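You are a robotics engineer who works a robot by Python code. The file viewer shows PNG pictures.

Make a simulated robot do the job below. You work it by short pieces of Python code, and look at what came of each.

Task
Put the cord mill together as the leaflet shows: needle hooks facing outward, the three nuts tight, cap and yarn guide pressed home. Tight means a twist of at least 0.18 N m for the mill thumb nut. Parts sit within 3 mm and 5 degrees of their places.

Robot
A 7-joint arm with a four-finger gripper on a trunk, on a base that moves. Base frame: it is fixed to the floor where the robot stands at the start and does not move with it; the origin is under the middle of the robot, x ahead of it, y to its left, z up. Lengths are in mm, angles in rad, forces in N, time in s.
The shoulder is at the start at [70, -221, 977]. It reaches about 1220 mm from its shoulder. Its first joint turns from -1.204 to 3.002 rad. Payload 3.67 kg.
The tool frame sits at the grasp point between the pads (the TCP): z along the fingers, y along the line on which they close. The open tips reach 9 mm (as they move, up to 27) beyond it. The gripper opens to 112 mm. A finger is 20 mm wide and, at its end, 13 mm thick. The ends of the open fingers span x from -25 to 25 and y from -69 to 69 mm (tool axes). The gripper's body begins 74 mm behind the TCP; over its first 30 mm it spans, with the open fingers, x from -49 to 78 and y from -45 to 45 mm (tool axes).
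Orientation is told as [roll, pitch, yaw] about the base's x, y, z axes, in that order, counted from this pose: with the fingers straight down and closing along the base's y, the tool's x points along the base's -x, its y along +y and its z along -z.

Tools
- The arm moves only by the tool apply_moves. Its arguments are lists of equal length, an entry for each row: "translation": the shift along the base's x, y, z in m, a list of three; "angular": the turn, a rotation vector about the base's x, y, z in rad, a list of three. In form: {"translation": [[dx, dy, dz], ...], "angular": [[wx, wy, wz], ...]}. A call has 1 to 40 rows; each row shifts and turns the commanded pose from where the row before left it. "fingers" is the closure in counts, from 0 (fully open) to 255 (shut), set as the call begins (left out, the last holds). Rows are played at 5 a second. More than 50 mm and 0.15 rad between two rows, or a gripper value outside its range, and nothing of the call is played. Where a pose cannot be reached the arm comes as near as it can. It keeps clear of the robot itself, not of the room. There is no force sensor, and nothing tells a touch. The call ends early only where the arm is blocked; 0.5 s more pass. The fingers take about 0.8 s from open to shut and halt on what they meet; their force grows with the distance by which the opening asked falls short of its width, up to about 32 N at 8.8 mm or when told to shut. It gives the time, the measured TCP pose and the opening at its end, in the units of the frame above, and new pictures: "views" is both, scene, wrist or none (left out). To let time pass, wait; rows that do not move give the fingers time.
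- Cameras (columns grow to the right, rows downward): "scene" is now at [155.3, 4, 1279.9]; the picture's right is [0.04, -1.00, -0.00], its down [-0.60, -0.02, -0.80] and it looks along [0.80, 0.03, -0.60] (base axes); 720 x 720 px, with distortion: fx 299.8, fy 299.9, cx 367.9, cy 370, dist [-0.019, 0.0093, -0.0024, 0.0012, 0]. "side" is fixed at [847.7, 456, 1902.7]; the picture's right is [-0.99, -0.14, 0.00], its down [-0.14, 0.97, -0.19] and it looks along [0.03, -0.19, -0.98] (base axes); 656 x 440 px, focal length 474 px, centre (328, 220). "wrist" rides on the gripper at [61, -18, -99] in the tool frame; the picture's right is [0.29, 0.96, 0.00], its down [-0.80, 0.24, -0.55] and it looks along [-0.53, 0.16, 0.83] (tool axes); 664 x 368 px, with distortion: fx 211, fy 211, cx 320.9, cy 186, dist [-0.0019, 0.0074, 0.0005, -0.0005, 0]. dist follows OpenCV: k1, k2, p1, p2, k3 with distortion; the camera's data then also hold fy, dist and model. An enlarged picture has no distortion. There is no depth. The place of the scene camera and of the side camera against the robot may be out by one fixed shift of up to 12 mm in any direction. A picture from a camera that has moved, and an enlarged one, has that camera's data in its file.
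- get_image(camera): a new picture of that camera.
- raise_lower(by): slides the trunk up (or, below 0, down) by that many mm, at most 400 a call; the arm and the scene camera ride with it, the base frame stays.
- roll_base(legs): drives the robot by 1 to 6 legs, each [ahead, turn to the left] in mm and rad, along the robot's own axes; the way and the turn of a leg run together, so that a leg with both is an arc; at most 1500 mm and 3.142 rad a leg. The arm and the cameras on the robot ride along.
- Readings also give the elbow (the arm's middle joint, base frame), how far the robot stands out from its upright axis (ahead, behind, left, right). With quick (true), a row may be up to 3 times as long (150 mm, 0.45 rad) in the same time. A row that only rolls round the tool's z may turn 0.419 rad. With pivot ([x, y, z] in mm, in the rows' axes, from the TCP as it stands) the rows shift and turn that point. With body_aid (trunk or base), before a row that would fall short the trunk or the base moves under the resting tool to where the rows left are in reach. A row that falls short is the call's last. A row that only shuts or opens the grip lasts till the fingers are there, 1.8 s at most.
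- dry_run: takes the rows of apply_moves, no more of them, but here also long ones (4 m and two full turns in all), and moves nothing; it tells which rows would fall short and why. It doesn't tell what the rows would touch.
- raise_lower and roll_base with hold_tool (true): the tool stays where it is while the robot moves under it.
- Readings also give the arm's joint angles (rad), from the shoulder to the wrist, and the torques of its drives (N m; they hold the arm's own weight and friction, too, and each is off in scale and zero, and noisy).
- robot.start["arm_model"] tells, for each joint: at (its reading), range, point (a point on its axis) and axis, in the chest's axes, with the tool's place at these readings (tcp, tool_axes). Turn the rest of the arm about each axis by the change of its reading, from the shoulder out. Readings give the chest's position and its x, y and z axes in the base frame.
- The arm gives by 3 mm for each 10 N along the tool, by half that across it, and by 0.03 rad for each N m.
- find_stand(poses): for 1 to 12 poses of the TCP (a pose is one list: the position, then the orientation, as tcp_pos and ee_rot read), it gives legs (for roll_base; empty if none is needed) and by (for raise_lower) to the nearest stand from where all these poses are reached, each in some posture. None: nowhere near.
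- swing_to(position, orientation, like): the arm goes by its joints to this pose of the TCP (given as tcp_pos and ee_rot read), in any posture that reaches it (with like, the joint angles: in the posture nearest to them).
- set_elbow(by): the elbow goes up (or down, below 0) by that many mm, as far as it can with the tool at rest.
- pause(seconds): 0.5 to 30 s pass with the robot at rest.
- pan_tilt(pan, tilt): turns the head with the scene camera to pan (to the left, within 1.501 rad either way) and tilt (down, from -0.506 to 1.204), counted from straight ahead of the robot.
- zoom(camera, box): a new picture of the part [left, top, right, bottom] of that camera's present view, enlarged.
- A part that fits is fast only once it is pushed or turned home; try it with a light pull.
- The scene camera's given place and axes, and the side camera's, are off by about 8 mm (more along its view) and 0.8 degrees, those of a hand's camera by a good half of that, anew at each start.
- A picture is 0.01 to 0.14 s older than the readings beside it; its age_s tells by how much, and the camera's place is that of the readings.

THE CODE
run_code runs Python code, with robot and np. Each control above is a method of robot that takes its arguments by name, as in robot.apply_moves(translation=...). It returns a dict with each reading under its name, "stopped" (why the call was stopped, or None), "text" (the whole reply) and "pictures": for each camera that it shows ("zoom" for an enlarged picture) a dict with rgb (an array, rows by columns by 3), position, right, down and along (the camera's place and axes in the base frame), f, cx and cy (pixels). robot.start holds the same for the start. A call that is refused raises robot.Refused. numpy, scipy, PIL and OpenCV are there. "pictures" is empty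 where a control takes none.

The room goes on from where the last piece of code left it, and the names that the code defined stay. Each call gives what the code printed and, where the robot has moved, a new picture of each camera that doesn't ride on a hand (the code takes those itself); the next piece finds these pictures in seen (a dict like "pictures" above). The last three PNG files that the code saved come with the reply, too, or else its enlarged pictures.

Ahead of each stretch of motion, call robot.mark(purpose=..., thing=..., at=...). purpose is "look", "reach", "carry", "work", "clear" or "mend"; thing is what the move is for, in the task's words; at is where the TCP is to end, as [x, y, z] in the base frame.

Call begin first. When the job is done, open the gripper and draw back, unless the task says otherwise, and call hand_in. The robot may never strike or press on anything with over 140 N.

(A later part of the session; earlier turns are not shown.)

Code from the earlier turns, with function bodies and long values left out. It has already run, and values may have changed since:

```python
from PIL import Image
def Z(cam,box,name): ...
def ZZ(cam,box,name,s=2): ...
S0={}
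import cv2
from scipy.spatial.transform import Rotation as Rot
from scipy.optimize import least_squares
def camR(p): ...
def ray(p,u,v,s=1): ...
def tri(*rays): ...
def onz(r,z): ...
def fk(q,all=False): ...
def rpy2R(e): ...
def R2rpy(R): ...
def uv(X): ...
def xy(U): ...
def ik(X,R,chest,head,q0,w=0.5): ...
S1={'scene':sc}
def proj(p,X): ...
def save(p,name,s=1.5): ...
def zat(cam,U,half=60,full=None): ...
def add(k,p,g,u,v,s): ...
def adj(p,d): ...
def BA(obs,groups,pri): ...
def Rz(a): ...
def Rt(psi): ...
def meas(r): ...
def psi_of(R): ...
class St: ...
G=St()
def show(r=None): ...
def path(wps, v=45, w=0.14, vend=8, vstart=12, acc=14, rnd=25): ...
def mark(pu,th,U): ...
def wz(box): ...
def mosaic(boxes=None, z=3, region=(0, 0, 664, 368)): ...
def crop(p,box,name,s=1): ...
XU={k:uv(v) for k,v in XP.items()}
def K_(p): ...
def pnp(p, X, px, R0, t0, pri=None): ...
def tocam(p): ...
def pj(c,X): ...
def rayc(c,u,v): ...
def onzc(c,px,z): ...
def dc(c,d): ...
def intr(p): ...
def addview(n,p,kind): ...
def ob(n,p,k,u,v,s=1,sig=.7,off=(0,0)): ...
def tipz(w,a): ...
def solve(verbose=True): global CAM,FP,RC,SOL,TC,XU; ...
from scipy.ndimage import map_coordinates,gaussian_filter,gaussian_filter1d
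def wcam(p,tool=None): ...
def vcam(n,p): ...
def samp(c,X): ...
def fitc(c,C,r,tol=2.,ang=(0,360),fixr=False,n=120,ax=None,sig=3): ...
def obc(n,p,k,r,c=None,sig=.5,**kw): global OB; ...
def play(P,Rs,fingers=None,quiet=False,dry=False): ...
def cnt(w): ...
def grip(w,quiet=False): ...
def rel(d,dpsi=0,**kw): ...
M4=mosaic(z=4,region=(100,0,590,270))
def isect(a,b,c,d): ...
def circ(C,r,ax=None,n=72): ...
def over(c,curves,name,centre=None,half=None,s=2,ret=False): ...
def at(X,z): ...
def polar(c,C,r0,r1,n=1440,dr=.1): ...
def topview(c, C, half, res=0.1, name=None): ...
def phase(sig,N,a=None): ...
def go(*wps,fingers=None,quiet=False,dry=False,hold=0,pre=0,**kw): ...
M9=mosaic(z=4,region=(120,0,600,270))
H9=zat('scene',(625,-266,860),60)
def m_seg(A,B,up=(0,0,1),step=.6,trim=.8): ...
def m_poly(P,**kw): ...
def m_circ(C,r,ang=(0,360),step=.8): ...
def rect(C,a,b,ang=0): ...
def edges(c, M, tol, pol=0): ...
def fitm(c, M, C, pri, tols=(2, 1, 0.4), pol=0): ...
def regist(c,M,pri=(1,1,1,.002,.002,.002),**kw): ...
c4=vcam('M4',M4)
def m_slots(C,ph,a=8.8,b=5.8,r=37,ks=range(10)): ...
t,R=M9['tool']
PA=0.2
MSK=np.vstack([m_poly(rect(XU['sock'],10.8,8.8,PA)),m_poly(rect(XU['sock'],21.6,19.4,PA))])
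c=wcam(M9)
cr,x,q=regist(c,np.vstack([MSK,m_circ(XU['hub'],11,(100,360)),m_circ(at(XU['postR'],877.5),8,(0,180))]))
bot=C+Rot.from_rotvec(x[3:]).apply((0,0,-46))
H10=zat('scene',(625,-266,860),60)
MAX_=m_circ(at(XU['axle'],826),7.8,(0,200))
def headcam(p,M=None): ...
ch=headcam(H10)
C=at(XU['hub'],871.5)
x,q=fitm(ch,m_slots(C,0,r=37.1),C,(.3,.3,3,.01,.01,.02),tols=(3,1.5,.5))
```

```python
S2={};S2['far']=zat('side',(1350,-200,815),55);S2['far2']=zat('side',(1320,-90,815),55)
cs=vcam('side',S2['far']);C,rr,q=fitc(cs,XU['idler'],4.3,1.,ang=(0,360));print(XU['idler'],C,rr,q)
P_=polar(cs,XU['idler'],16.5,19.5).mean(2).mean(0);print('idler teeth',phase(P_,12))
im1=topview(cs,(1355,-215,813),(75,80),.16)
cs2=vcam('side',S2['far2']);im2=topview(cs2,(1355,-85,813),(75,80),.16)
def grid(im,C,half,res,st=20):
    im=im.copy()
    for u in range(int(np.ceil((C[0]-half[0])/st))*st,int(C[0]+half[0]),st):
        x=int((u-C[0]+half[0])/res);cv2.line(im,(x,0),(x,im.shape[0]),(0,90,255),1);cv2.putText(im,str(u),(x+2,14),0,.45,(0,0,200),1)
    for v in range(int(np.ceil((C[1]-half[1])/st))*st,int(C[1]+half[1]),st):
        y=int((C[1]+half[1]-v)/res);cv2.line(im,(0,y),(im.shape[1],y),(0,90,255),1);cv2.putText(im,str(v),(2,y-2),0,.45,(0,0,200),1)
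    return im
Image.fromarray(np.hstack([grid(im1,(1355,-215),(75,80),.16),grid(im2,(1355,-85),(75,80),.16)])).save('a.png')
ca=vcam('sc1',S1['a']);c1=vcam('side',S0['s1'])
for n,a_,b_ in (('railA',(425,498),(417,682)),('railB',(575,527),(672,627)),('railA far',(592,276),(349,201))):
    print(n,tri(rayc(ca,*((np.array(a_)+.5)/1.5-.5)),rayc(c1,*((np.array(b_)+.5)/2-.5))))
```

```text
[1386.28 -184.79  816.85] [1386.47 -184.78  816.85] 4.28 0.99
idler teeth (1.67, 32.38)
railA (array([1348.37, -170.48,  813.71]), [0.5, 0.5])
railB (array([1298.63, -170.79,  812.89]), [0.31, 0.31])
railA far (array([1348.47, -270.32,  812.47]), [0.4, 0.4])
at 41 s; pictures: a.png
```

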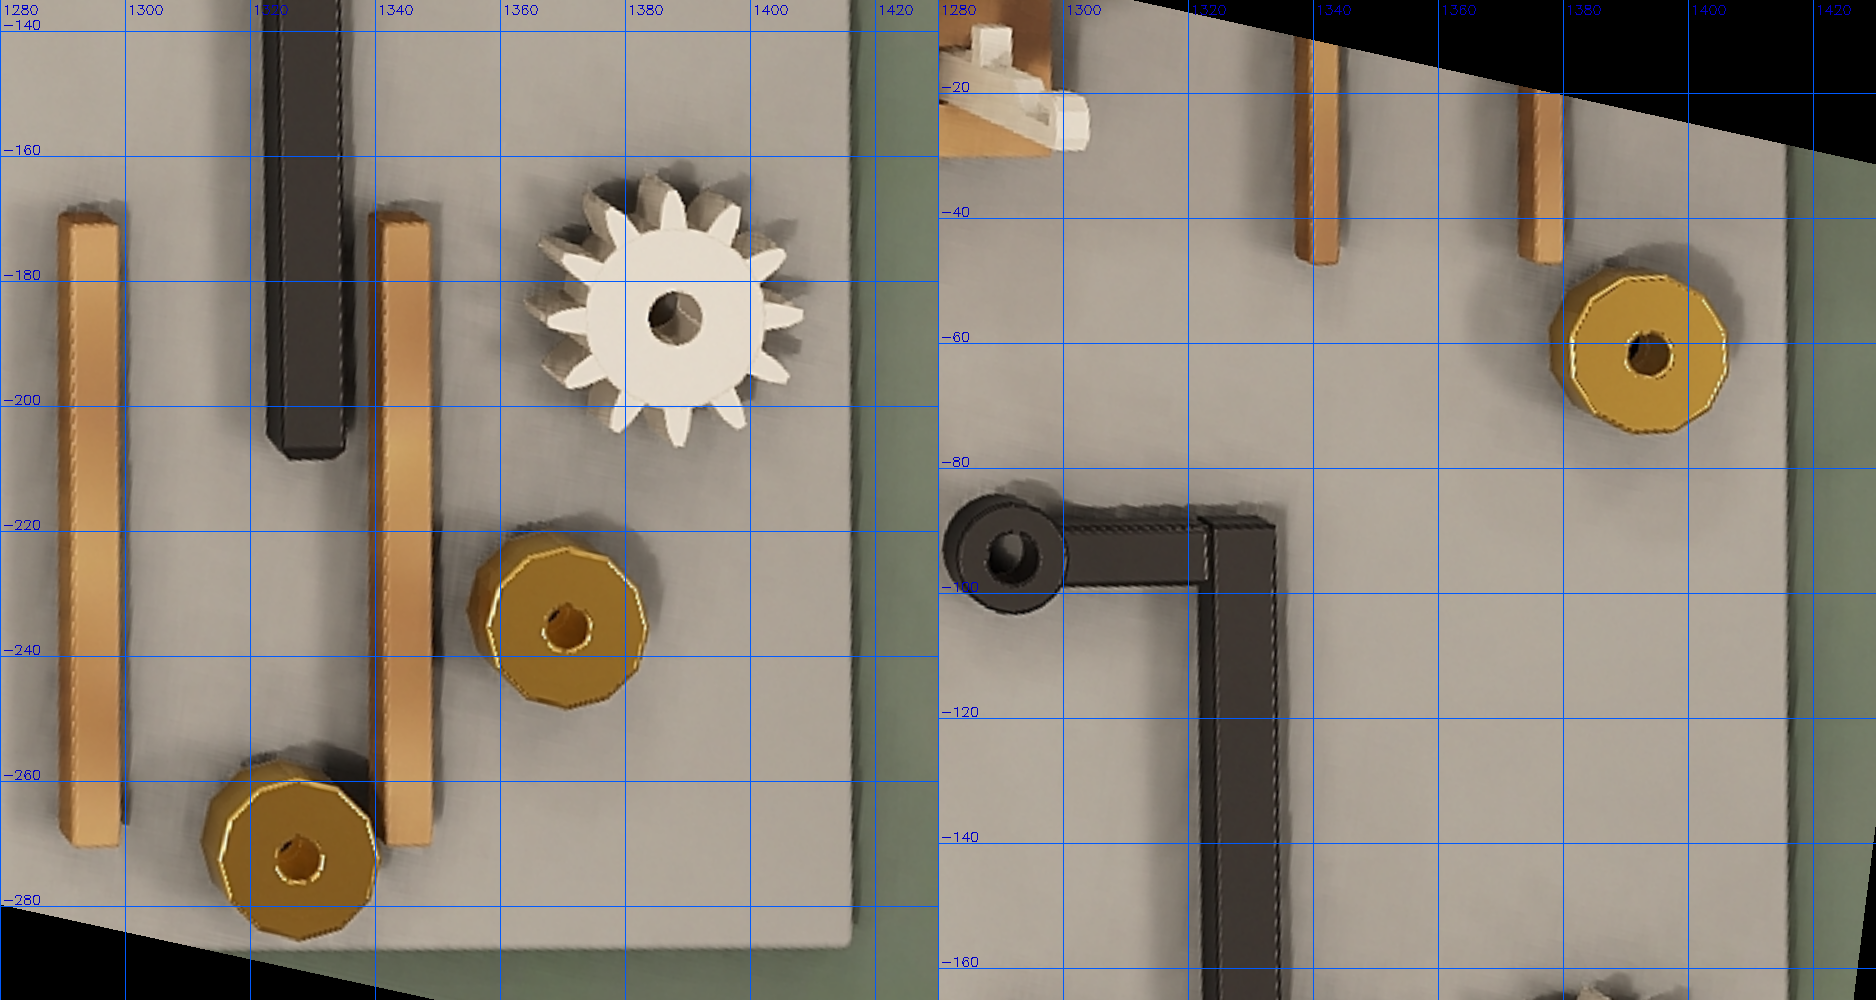

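```python
def tx(psi): return Rz(np.radians(psi))[:,0]
mark('clear','needle cylinder',G.p)
grip(102,True)
psi=-133.3;T=at(XU['idler']-15*tx(psi),849)
mark('reach','idler gear',at(T,836))
p0=G.p.copy()
go((at(p0,935),52.6),(p0*[1,1,0]+(40,5,965),45),v=40,vend=35,rnd=20,quiet=True) if 0 else None
W_=[(at(p0,955),52.6),((1290,-185,960),-115),(at(T,925),psi),(T,psi)]
P,ps=path(W_,rnd=45);print(len(P));print(go(*W_,rnd=45,dry=True)['text'])
```

```text
29
every row is in reach
at 42 s; pictures: scene, side
```

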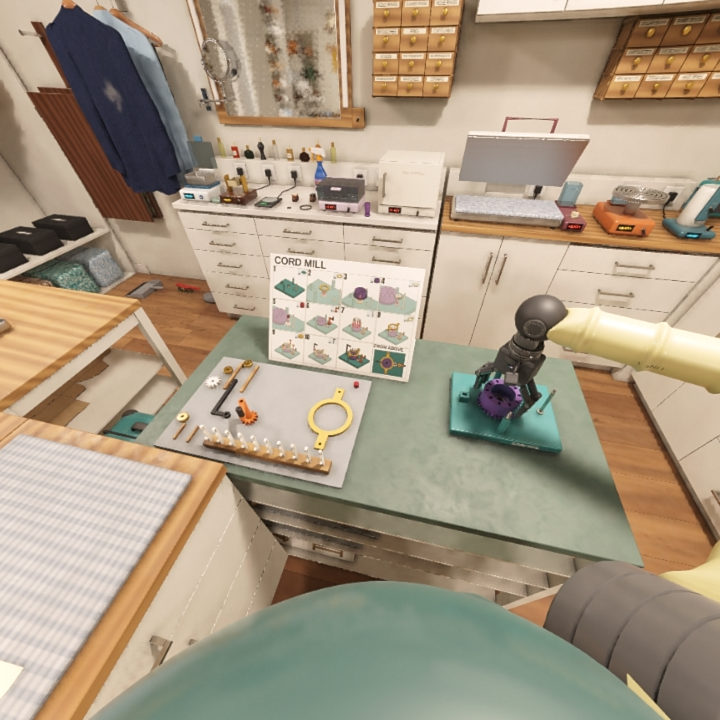

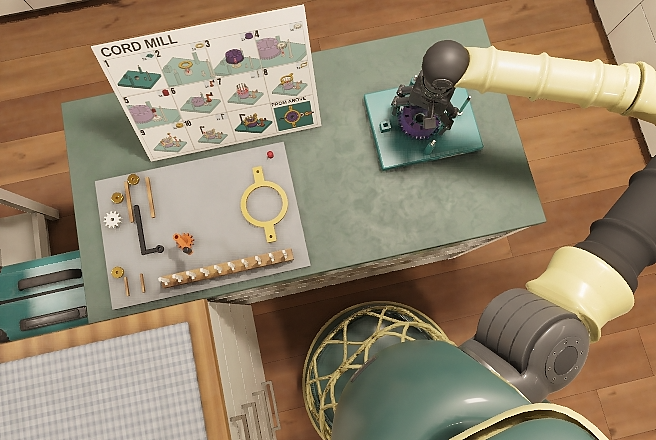

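```python
go((at(p0,955),52.6),((1300,-185,960),-118),(at(T,925),psi),rnd=45,vend=14)
go((T,psi),fingers=cnt(48),v=25)
M11=mosaic(z=4,region=(120,0,480,230))
c=wcam(M11);t,R=M11['tool'];C,rr,q=fitc(c,XU['idler'],4.3,3);print(C,rr,q,R.T@(C-t),'teeth',phase(polar(c,C,16.5,19.5).mean(2).mean(0),12))
over(c,[circ(C,4.3),circ(C,20.5),circ(XU['nut1'],13)],'a.png',s=.8)
H11=zat('scene',(1370,-190,840),60);save(H11,'b.png',1.3)
```

```text
t 48.1 tcp [1395.28 -172.99  924.9 ] err [-1.28  0.88 -0.1 ] rot err mrad [ 0.69  0.73 -1.57] w 102.2 q [ 1.91 -0.03  1.03  1.25  2.1   1.2   2.38] stop None
t 49.4 tcp [1396.84 -174.54  848.  ] err [ 0.28 -0.66 -1.  ] rot err mrad [ 2.06  2.18 -3.57] w 47.9 q [ 1.82 -0.05  0.98  1.23  2.05  1.13  2.39] stop None
[1386.63 -183.19  816.85] 4.36 0.98 [13.3   1.36 31.16] teeth (0.82, 29.98)
at 49 s; pictures: scene, side, a.png, b.png
```

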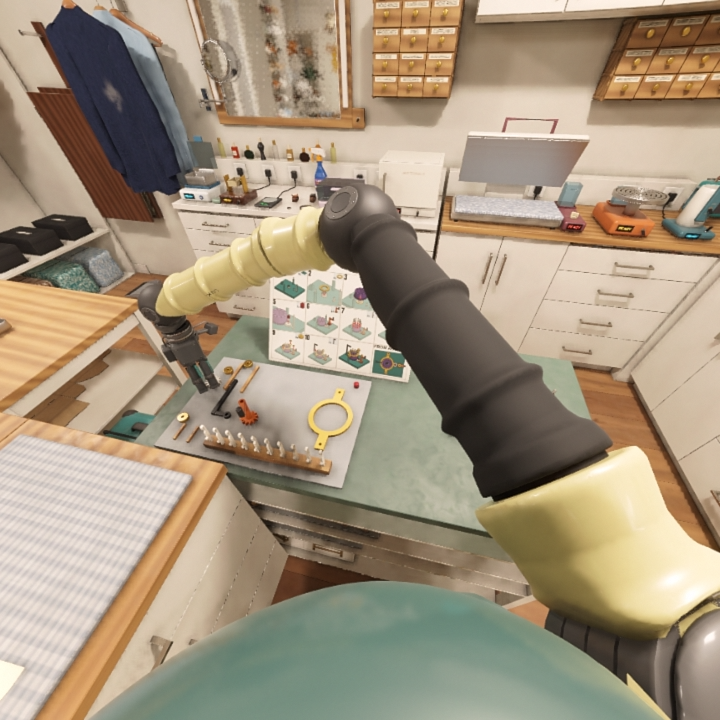

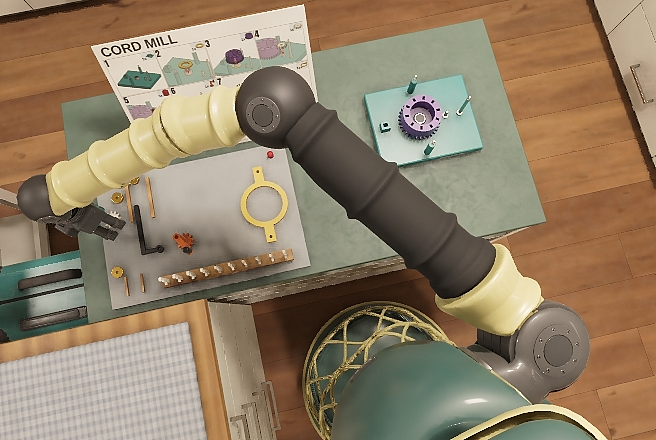

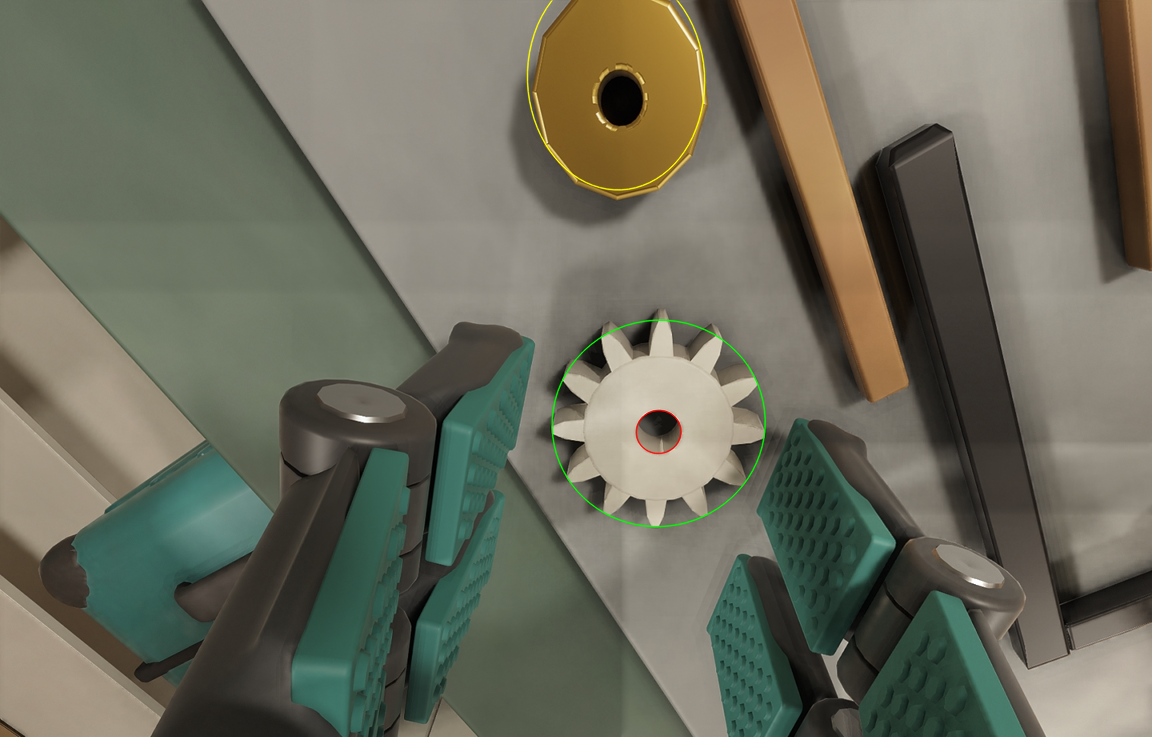

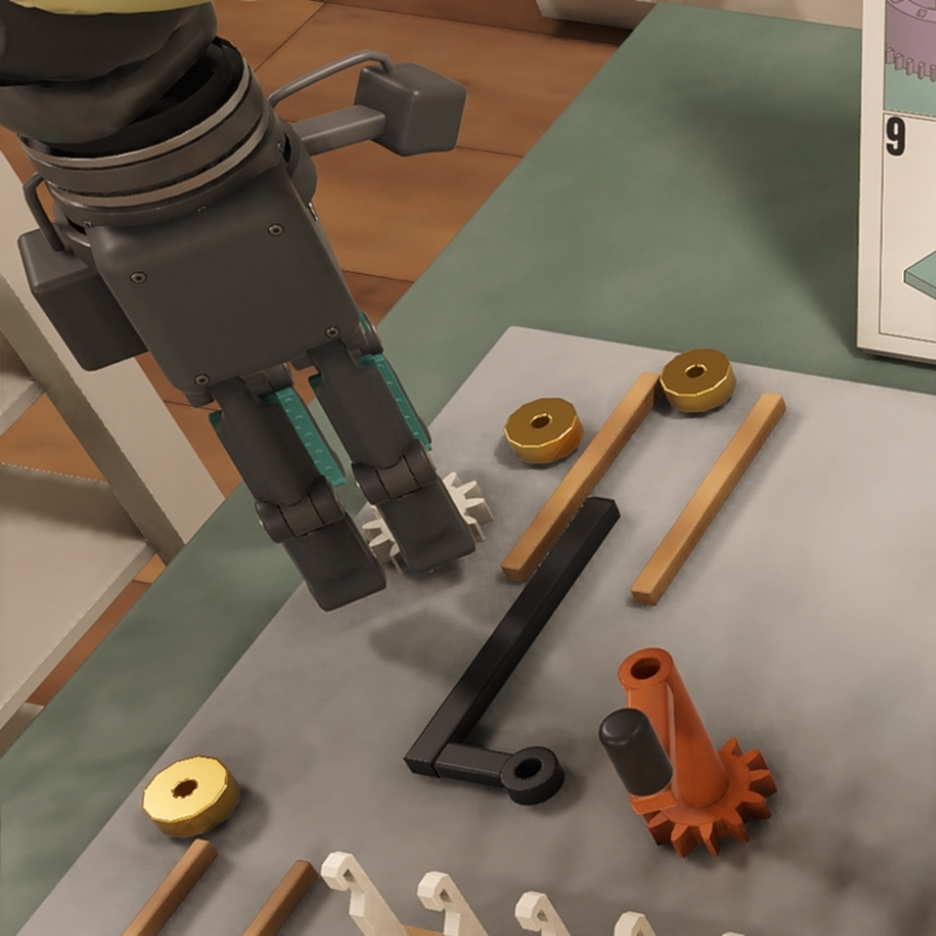

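```python
addview('M11',M11,'wrist');addview('H11',S1['a'],'head')
obc('M11',M11,'idler',4.3,c,tol=3);obc('side',S2['far'],'idler',4.3,tol=1,sig=.3)
ob('M11',M11,'nut1',620,97,.8,2);ob('M11',M11,'guideT',1029,667,.8,2)
for k,q in dict(nut1=(541,421),nut2=(695,371),nut3=(185,788),eye=(528,768),crank=(646,667),guideT=(404,762),trayFR=(511,326)).items(): ob('H11',H11,k,*q,1.3)
sd_,keys=solve(False)
pm=zat('side',(610,-266,850),55);cs=vcam('side',pm);cs,x,q=regist(cs,np.vstack([MSK,MAX_]),pri=(.3,.3,.3,.0005,.0005,.0005));print(x,q)
C=at(XU['hub'],872);x,q=fitm(cs,np.vstack([m_slots(C,0,r=37.1),m_circ(C,29)]),C,(.2,.2,3,.002,.002,.02));print('cyl',x[:3],x[3:]*1e3,q)
over(cs,[circ(C+x[:3],29),circ(at(XU['hub'],835.5),50.5),circ(at(XU['pin'],836),20.5)],'a.png',s=2)
c=wcam(M11);C,rr,q=fitc(c,XU['idler'],4.3,3);e=R.T@(C-t);print(e)
d=R@np.array([e[0]-15,e[1],0]);d[2]=0
go((G.p+d+(0,0,-4),psi-.5),(G.p+d+(0,0,-(e[2]-19)),psi-.5),v=8,vstart=4,vend=3,rnd=2)
grip(31)
M12=mosaic(z=5,region=(250,70,382,210));c=wcam(M12);t,R=M12['tool'];C,rr,q=fitc(c,XU['idler'],4.3,3);print(C,rr,q,R.T@(C-t),'teeth',phase(polar(c,C,16.5,19.5).mean(2).mean(0),12))
save(M12,'b.png',1)
```

```text
M11 idler [0.35 1.6  0.  ] 4.36 0.98
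side idler [0.19 0.01 0.  ] 4.28 0.99
rms 0.8 bad [('sc0', 'rackA', np.float64(2.6)), ('H2', 'tabL0', np.float64(2.7)), ('side', 'skPP', np.float64(2.6)), ('H11', 'guideT', np.float64(3.5))]
TC [ 57.32 -14.91 -95.95] +- [0.37 0.33 0.53] rot [-3.78 -2.84  7.12] +- [2.11 2.18 1.31] finger [-2.09 -0.3   0.17  0.37] [4.98 0.19 0.18 0.18]
[-0.02  0.06 -0.04  0.22  0.15  0.3 ] 0.96
cyl [ 0.4  -0.42 -0.16] [ 0.42 -0.03 -5.26] 0.99
[13.68  1.23 30.47]
t 50.9 tcp [1397.   -172.67  835.5 ] err [ 0.42 -0.61 -2.03] rot err mrad [ 0.67  2.13 -3.84] w 47.9 q [ 1.81 -0.06  0.98  1.23  2.05  1.11  2.4 ] stop None
t 51.7 tcp [1397.12 -172.93  835.3 ] err [ 0.54 -0.87 -2.23] rot err mrad [ 0.67  2.13 -3.84] w 39.4 q [ 1.81 -0.06  0.98  1.23  2.05  1.11  2.4 ] stop None
[1385.83 -185.01  817.53] 4.3 0.98 [16.51 -0.31 17.78] teeth (0.68, 25.48)
at 52 s; pictures: scene, side, a.png, b.png
```

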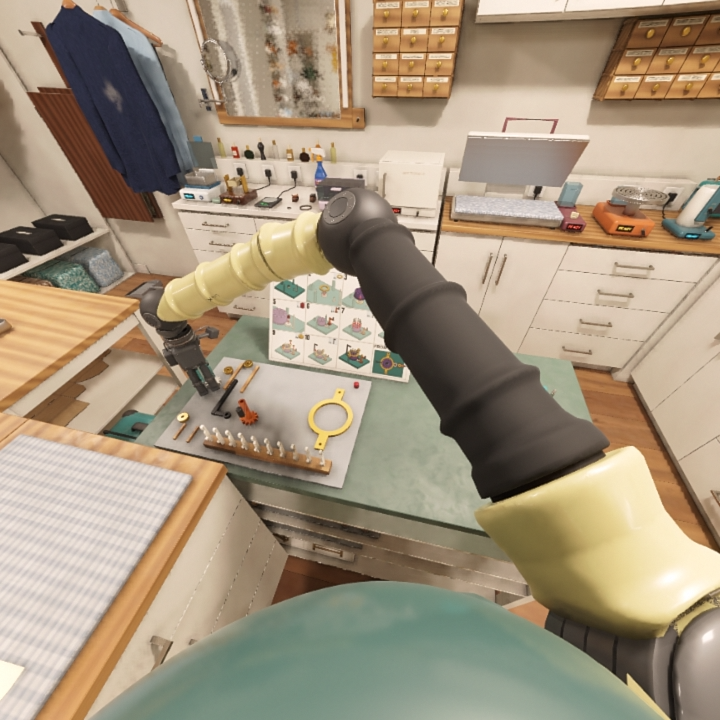

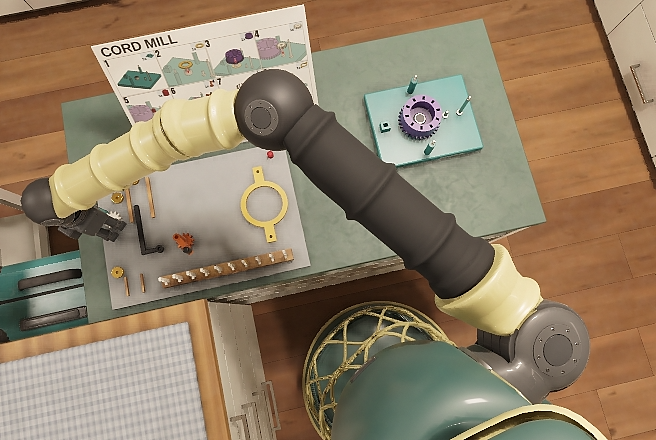

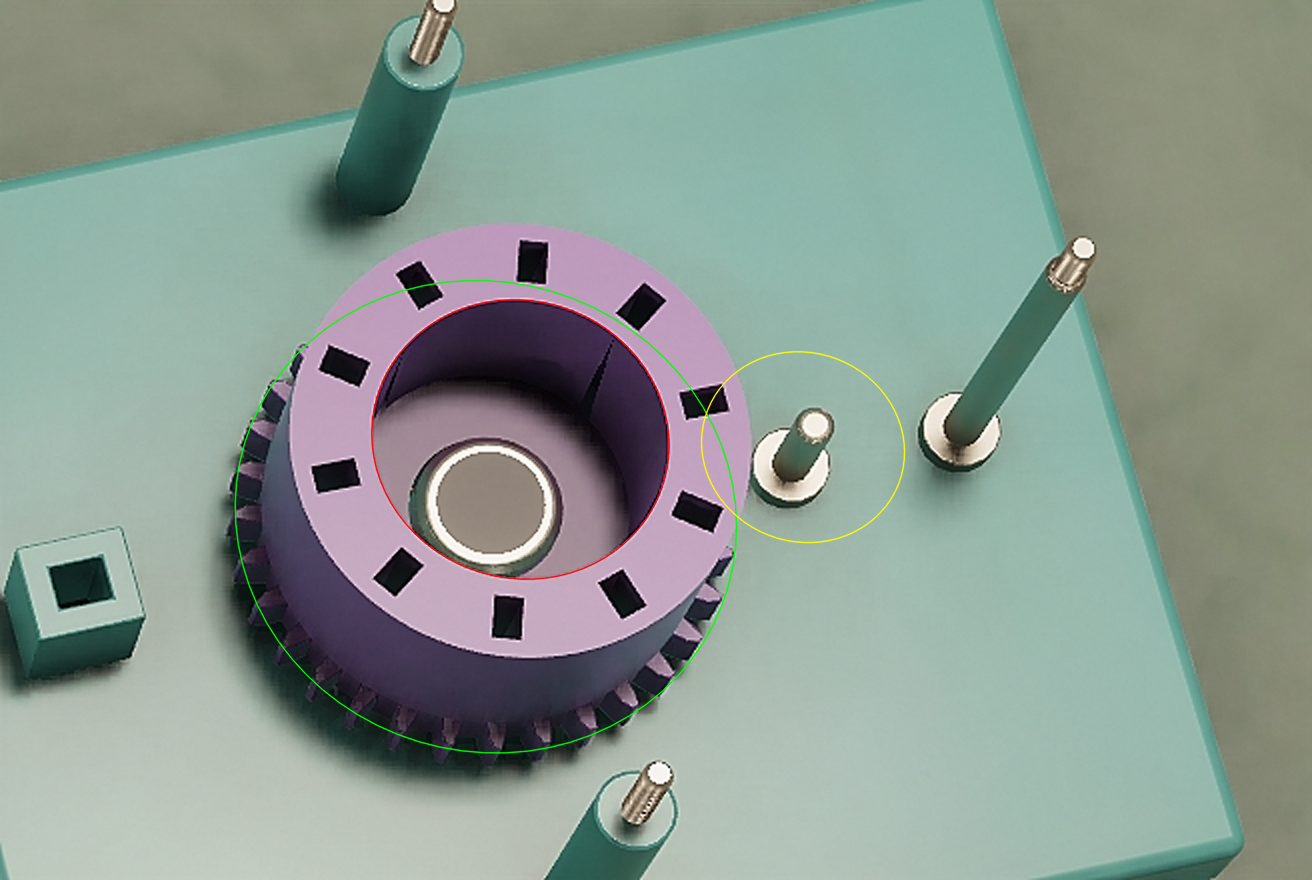

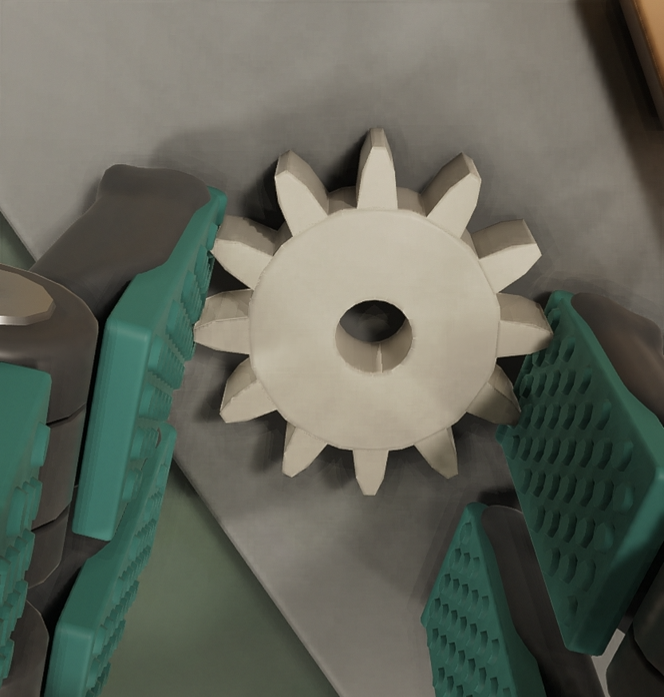

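```python
IH=R.T@(C-t);psi=0.5
T=at(XU['pin']-IH[0]*tx(psi),878)+(-3.5,0,0)
mark('carry','idler gear',at(XU['pin']-IH[0]*tx(psi),854))
p0=G.p.copy()
go((at(p0,900),G.psi),((1300,-190,965),-118),(at(T,965),psi),(at(T,920),psi),(T,psi),rnd=40,vend=5,acc=9)
M13=mosaic(z=4.5,region=(150,0,500,230))
c=wcam(M13);t,R=M13['tool'];C,rr,q=fitc(c,t+R@IH,4.3,1.5);print(C,rr,q,R.T@(C-t),'teeth',phase(polar(c,C,16.5,19.5).mean(2).mean(0),12))
CY=at(XU['hub'],871.8)+(.2,-.2,0)
over(c,[circ(C,4.3),circ(XU['pin'],2.5),circ(CY,45),circ(CY,29)],'a.png',s=.8)
H13=zat('scene',(590,-266,860),60);save(H13,'b.png',1.3)
```

```text
t 57.4 tcp [ 545.28 -263.47  877.1 ] err [-0.26  2.67 -0.9 ] rot err mrad [ 1.02 -2.99 -2.63] w 39.4 q [ 2.29  1.85  0.85  2.21  1.41  1.66 -0.62] stop None
[ 561.85 -263.01  859.37] 4.33 0.74 [16.52 -0.34 17.78] teeth (14.39, 6.08)
at 57 s; pictures: scene, side, a.png, b.png
```

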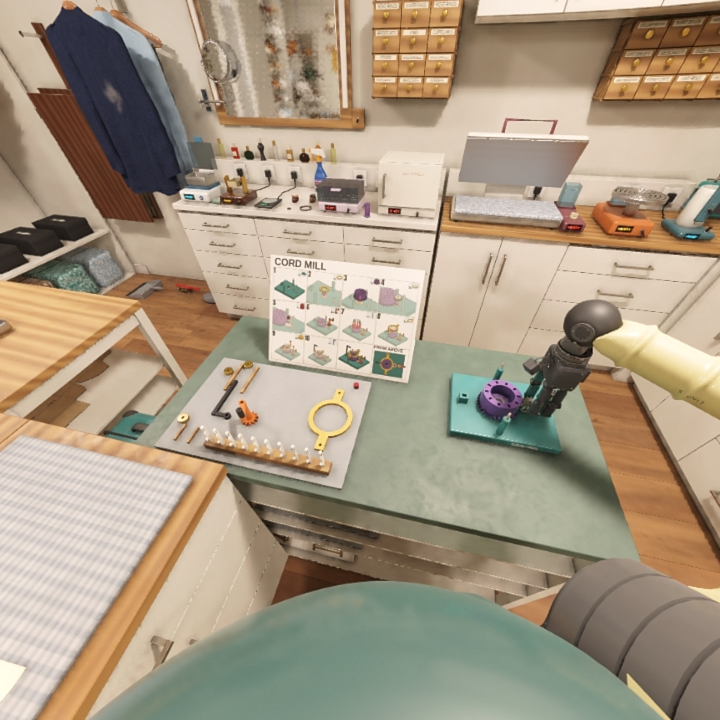

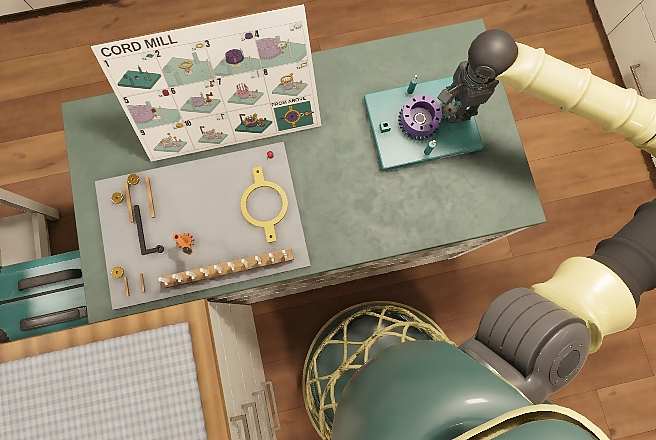

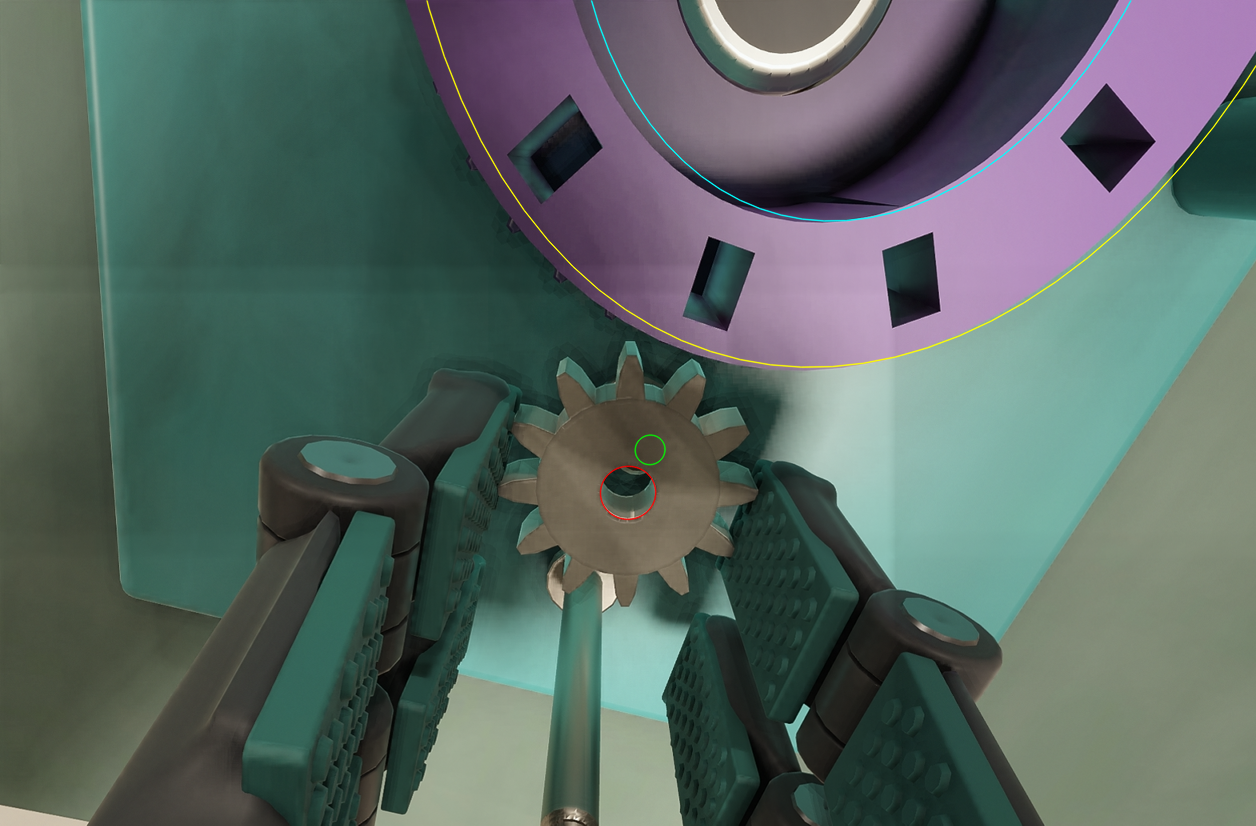

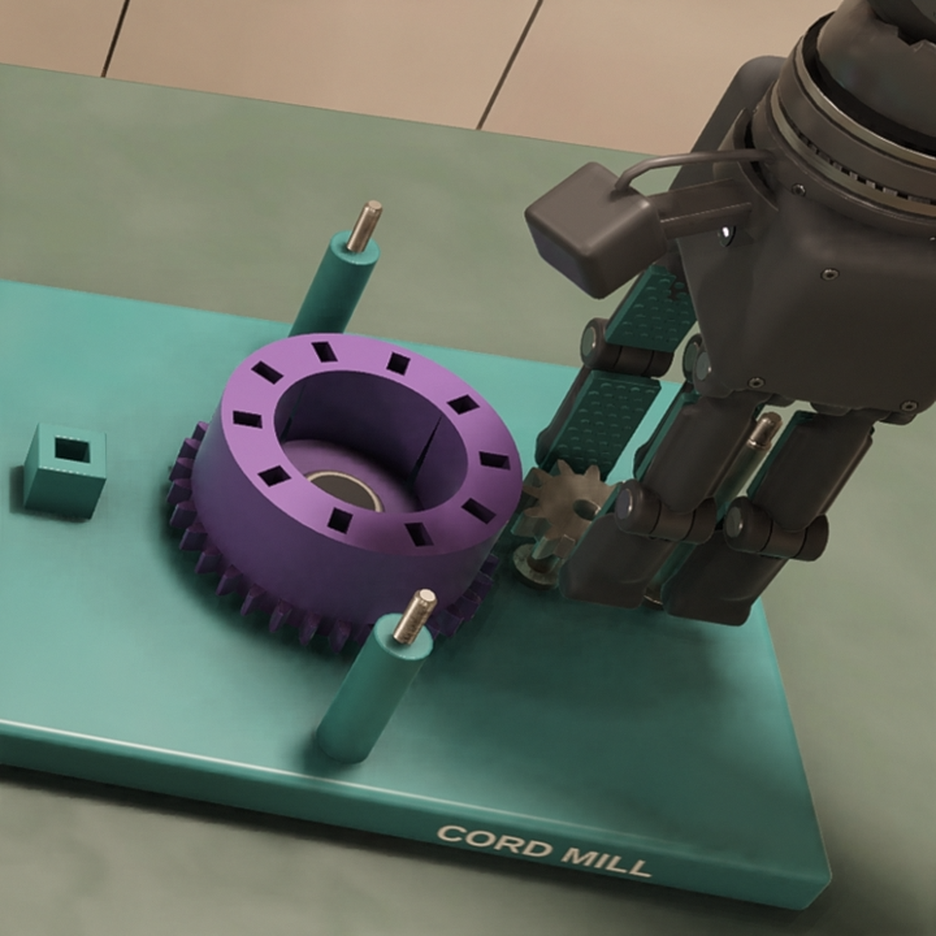

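```python
PL={k:XU[k].copy() for k in('hub','pin','axle','postL','postR','sock')};print(PL)
def M9c(*Ms): return np.vstack([M if M.shape[1]==9 else np.c_[M,np.cross(M[:,3:6],(0,0,1))] for M in Ms])
def m_cyl(c,C,r,z0,z1,step=.8):
    d=np.array(C)[:2]-c['t'][:2];L=np.linalg.norm(d);d/=L;o=[];z=np.arange(z0,z1,step)
    for s in(1,-1):
        n=-d*r/L+s*np.array([-d[1],d[0]])*np.sqrt(1-(r/L)**2)
        o.append(np.c_[np.tile(np.array(C)[:2]+r*n,(len(z),1)),z,np.tile(np.r_[n,0,0,0,1],(len(z),1))])
    return np.vstack(o)
MSK=np.vstack([m_poly(rect(PL['sock'],10.8,8.8,PA)),m_poly(rect(PL['sock'],21.6,19.4,PA))]);ZC=PL['hub'][2]-14.6
MAX_=m_circ(at(PL['axle'],ZC),7.8,(0,200))
cs=vcam('side',pm);cs,x,q=regist(cs,M9c(MSK,MAX_,m_circ(PL['hub'],11),m_circ(at(PL['pin'],ZC),7.8,(0,200))),pri=(.3,.3,.3,.0005,.0005,.0005));print(x,q)
C=at(PL['hub'],872);x,q=fitm(cs,np.vstack([m_slots(C,0,r=37.1),m_circ(C,29)]),C,(.3,.3,3,.002,.002,.02));CY=C+x[:3];CPH=np.degrees(x[5]);print('cyl',CY,CPH,q)
c=wcam(M13);t,R=M13['tool']
cr,x,q=regist(c,M9c(m_slots(CY,CPH,r=37.1,ks=(4,5,6,7)),m_circ(CY,29,(130,260)),m_circ(PL['hub'],11,(120,250)),m_cyl(c,PL['axle'],4,850,893),m_circ(at(PL['axle'],ZC),7.8,(60,150))),pri=(1.5,1.5,1,.003,.003,.003),tols=(3,1.5,.7,.4));print(x,q)
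def toolof(cr):
    R=cr['R'].T@RC;return cr['t']-R@TC,R
t2,R2=toolof(cr);print('true tool',t2,t2-t,psi_of(R2))
Ci,rr,q=fitc(cr,t2+R2@IH,4.3,.6);bot=Ci+R2@np.array([0,0,10]);print(bot-PL['pin'],rr,q)
over(cr,[circ(Ci,4.3),circ(PL['pin']-(0,0,1.5),4),circ(CY,45),circ(CY,29),circ(at(PL['axle'],ZC),7.8),circ(PL['hub'],11),circ(at(PL['axle'],897.5),4)],'a.png',s=.8)
```

```text
{'hub': array([ 631.7 , -265.66,  840.97]), 'pin': array([ 565.55, -265.99,  846.39]), 'axle': array([ 529.66, -266.23,  909.23]), 'postL': array([ 631.56, -185.7 ,  897.92]), 'postR': array([ 632.13, -346.02,  897.87]), 'sock': array([ 717.11, -265.18,  844.65])}
[-0.03  0.02 -0.07  0.11  0.17  0.4 ] 0.99
cyl [ 631.99 -266.05  871.45] -0.3050967268180525 0.99
[-0.65  1.8   1.57  1.67 -0.18 -1.99] 0.99
true tool [ 545.95 -265.55  875.57] [ 0.67 -2.08 -1.53] 0.46339956767719515
[-2.98  0.89  1.44] 4.34 0.89
at 57 s; pictures: a.png
```

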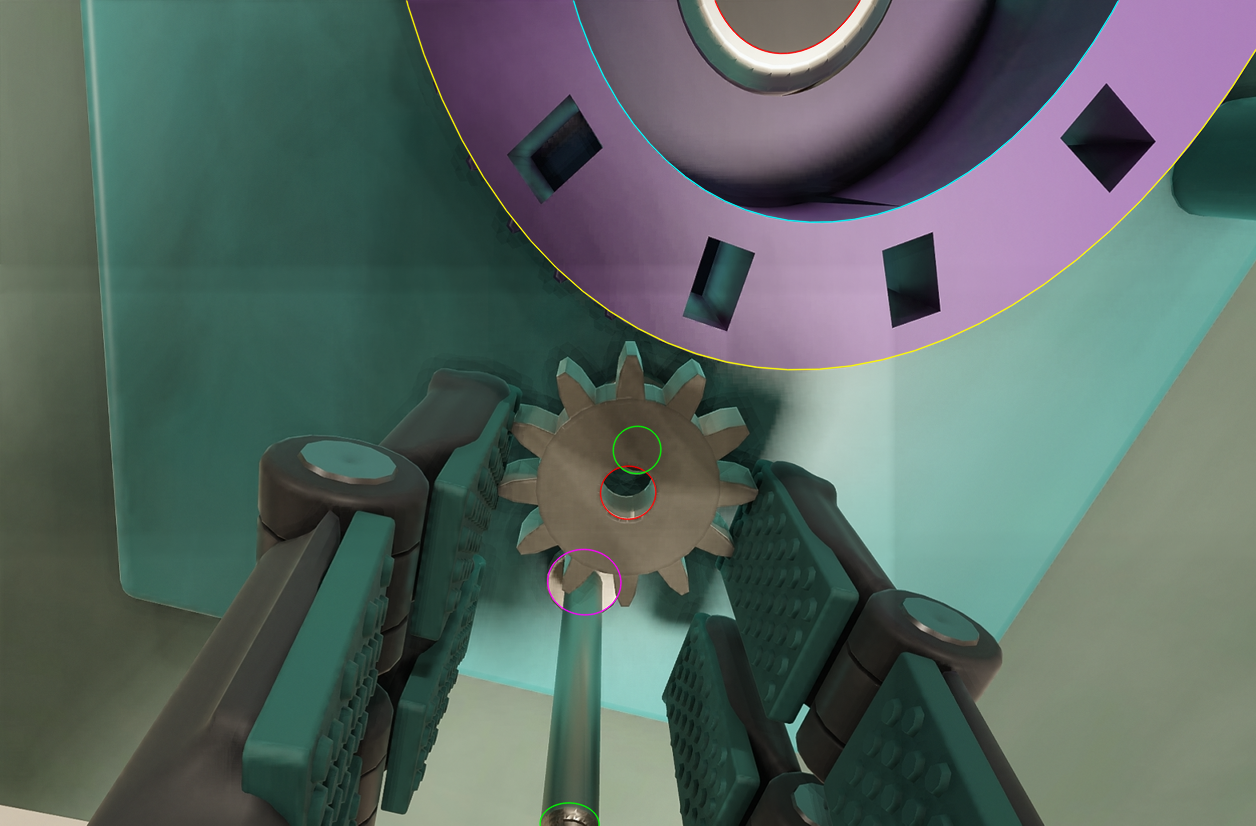

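```python
d=np.array([2.95,-.89,0]);go((G.p+d+(0,0,-.6),.7),(G.p+d+(0,0,-13.5),.7),v=5,vstart=2,vend=3,rnd=.8)
M14=mosaic(z=4.5,region=(200,0,480,230));c=wcam(M14);t,R=M14['tool']
cr,x,q=regist(c,M9c(m_slots(CY,CPH,r=37.1,ks=(4,5,6)),m_circ(CY,29,(130,260)),m_cyl(c,PL['axle'],4,850,880)),pri=(1.5,1.5,1,.003,.003,.003),tols=(3,1.5,.7,.4));print(x,q)
t2,R2=toolof(cr);print('true tool',t2,t2-G.p,psi_of(R2))
Ci,rr,q=fitc(cr,t2+R2@IH,14.2,.8,ang=(100,260));print(Ci-PL['pin'],rr,q)
over(cr,[circ(Ci,14.2),circ(PL['pin']-(0,0,1.5),4),circ(CY,45)],'a.png',s=.8);print(G.r['joint torques'])
```

```text
t 58.4 tcp [ 548.64 -265.04  864.8 ] err [0.15 1.98 0.3 ] rot err mrad [ 2.08 -6.98 -2.12] w 39.4 q [ 2.29  1.84  0.82  2.21  1.4   1.63 -0.62] stop None
[-0.12  1.44  1.99  0.78  0.46  0.55] 0.99
true tool [ 548.79 -266.53  862.79] [ 0.3   0.5  -1.71] 0.5472389165186092
[ 0.06  0.04 -1.25] 14.33 0.91
[9.56, -14.29, 22.99, 2.93, -1.36, 0.44, 0.45]
at 58 s; pictures: scene, side, a.png
```

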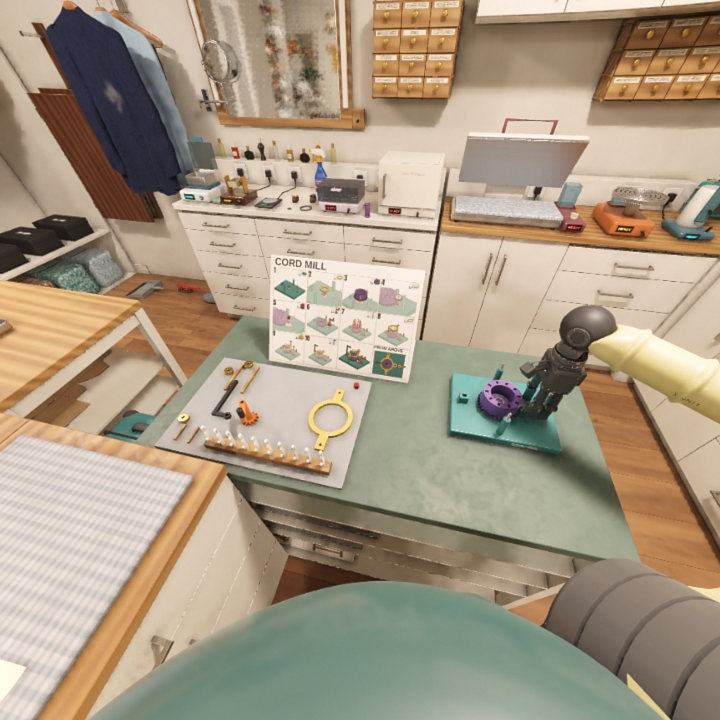

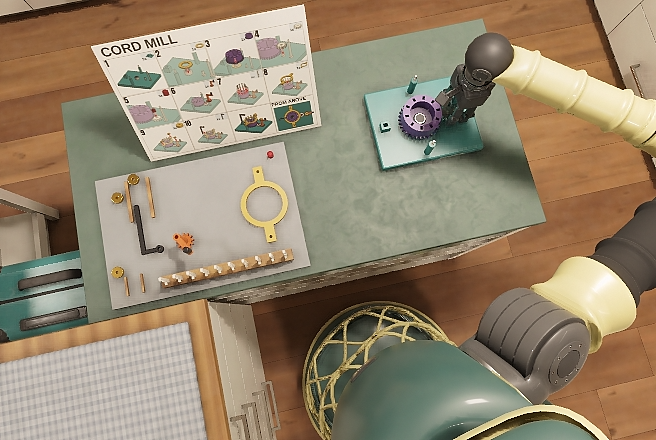

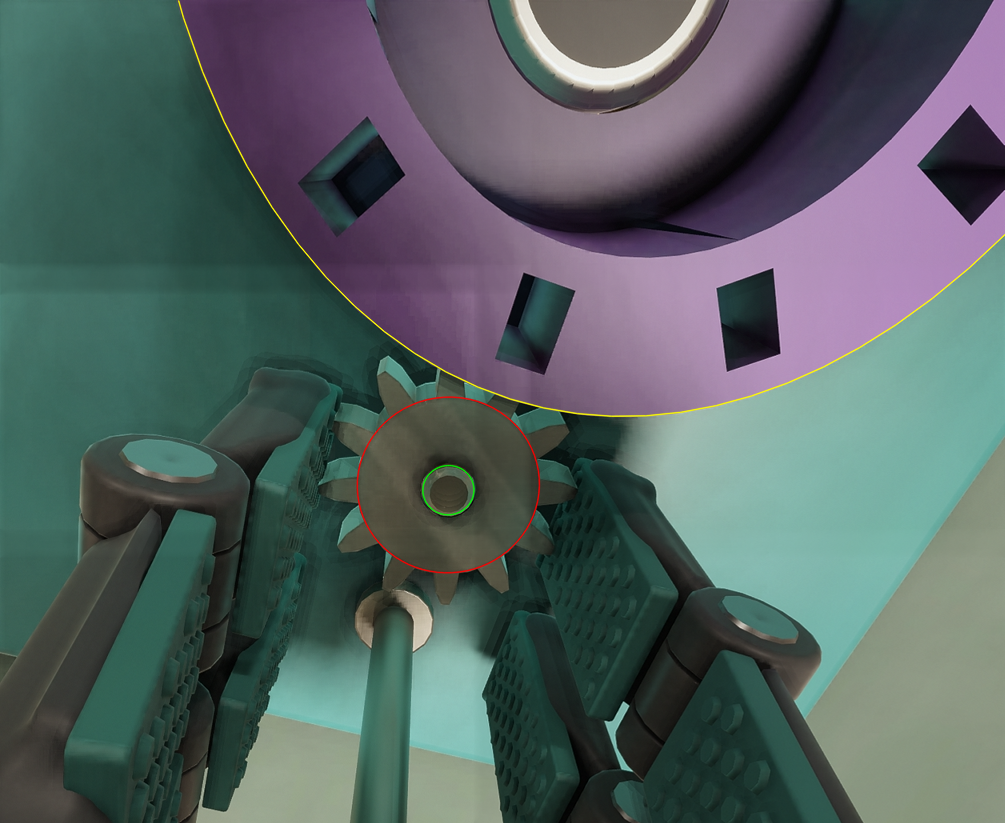

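```python
rel((0,0,-8.9),v=4,vstart=3,vend=3)
M15=mosaic(z=4.5,region=(200,0,480,230));c=wcam(M15);t,R=M15['tool']
cr,x,q=regist(c,M9c(m_slots(CY,CPH,r=37.1,ks=(4,5,6)),m_circ(CY,29,(130,260)),m_cyl(c,PL['axle'],4,850,880)),pri=(1.5,1.5,1,.003,.003,.003),tols=(3,1.5,.7,.4));print(x,q)
t2,R2=toolof(cr);print('true tool',t2,t2-G.p,psi_of(R2))
Ci,rr,q=fitc(cr,t2+R2@IH,14.2,.8,ang=(100,260));print(Ci,Ci-PL['pin'],rr,q)
over(cr,[circ(Ci,14.2),circ(PL['pin']-(0,0,1.5),4),circ(CY,45)],'a.png',s=.8);print(G.r['joint torques'])
pc=zat('side',XU['cap'],55);cs=vcam('side',pc);print(XU['cap'],fitc(cs,XU['cap'],4,1),fitc(cs,XU['cap']-(0,0,3),7.5,1,ang=(200,340)))
c0=vcam('sc0',S0['c2']);over(c0,[circ(XU['cap'],4),circ(XU['cap']-(0,0,3),7.5),circ(at(XU['cap'],806.7),7.5)],'b.png',XU['cap'],40,8)
```

```text
t 59.5 tcp [ 548.65 -264.73  856.6 ] err [0.16 2.3  1.  ] rot err mrad [ 2.08 -6.98 -2.12] w 39.4 q [ 2.28  1.84  0.81  2.2   1.39  1.61 -0.62] stop None
[-0.23  1.92  1.15  1.27  0.54  0.03] 0.93
true tool [ 548.94 -266.77  855.44] [ 0.45  0.26 -0.16] 0.576807866447107
[ 565.64 -266.21  837.78] [ 0.09 -0.21 -8.6 ] 14.27 0.9
[9.58, -15.73, 19.9, 2.45, -0.87, -0.39, 0.22]
[ 998.3  -261.74  822.44] (array([ 998.36, -261.76,  822.44]), np.float64(3.65), 0.99) (array([ 998.49, -261.92,  819.44]), np.float64(7.36), 0.95)
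at 59 s; pictures: scene, side, a.png, b.png
```

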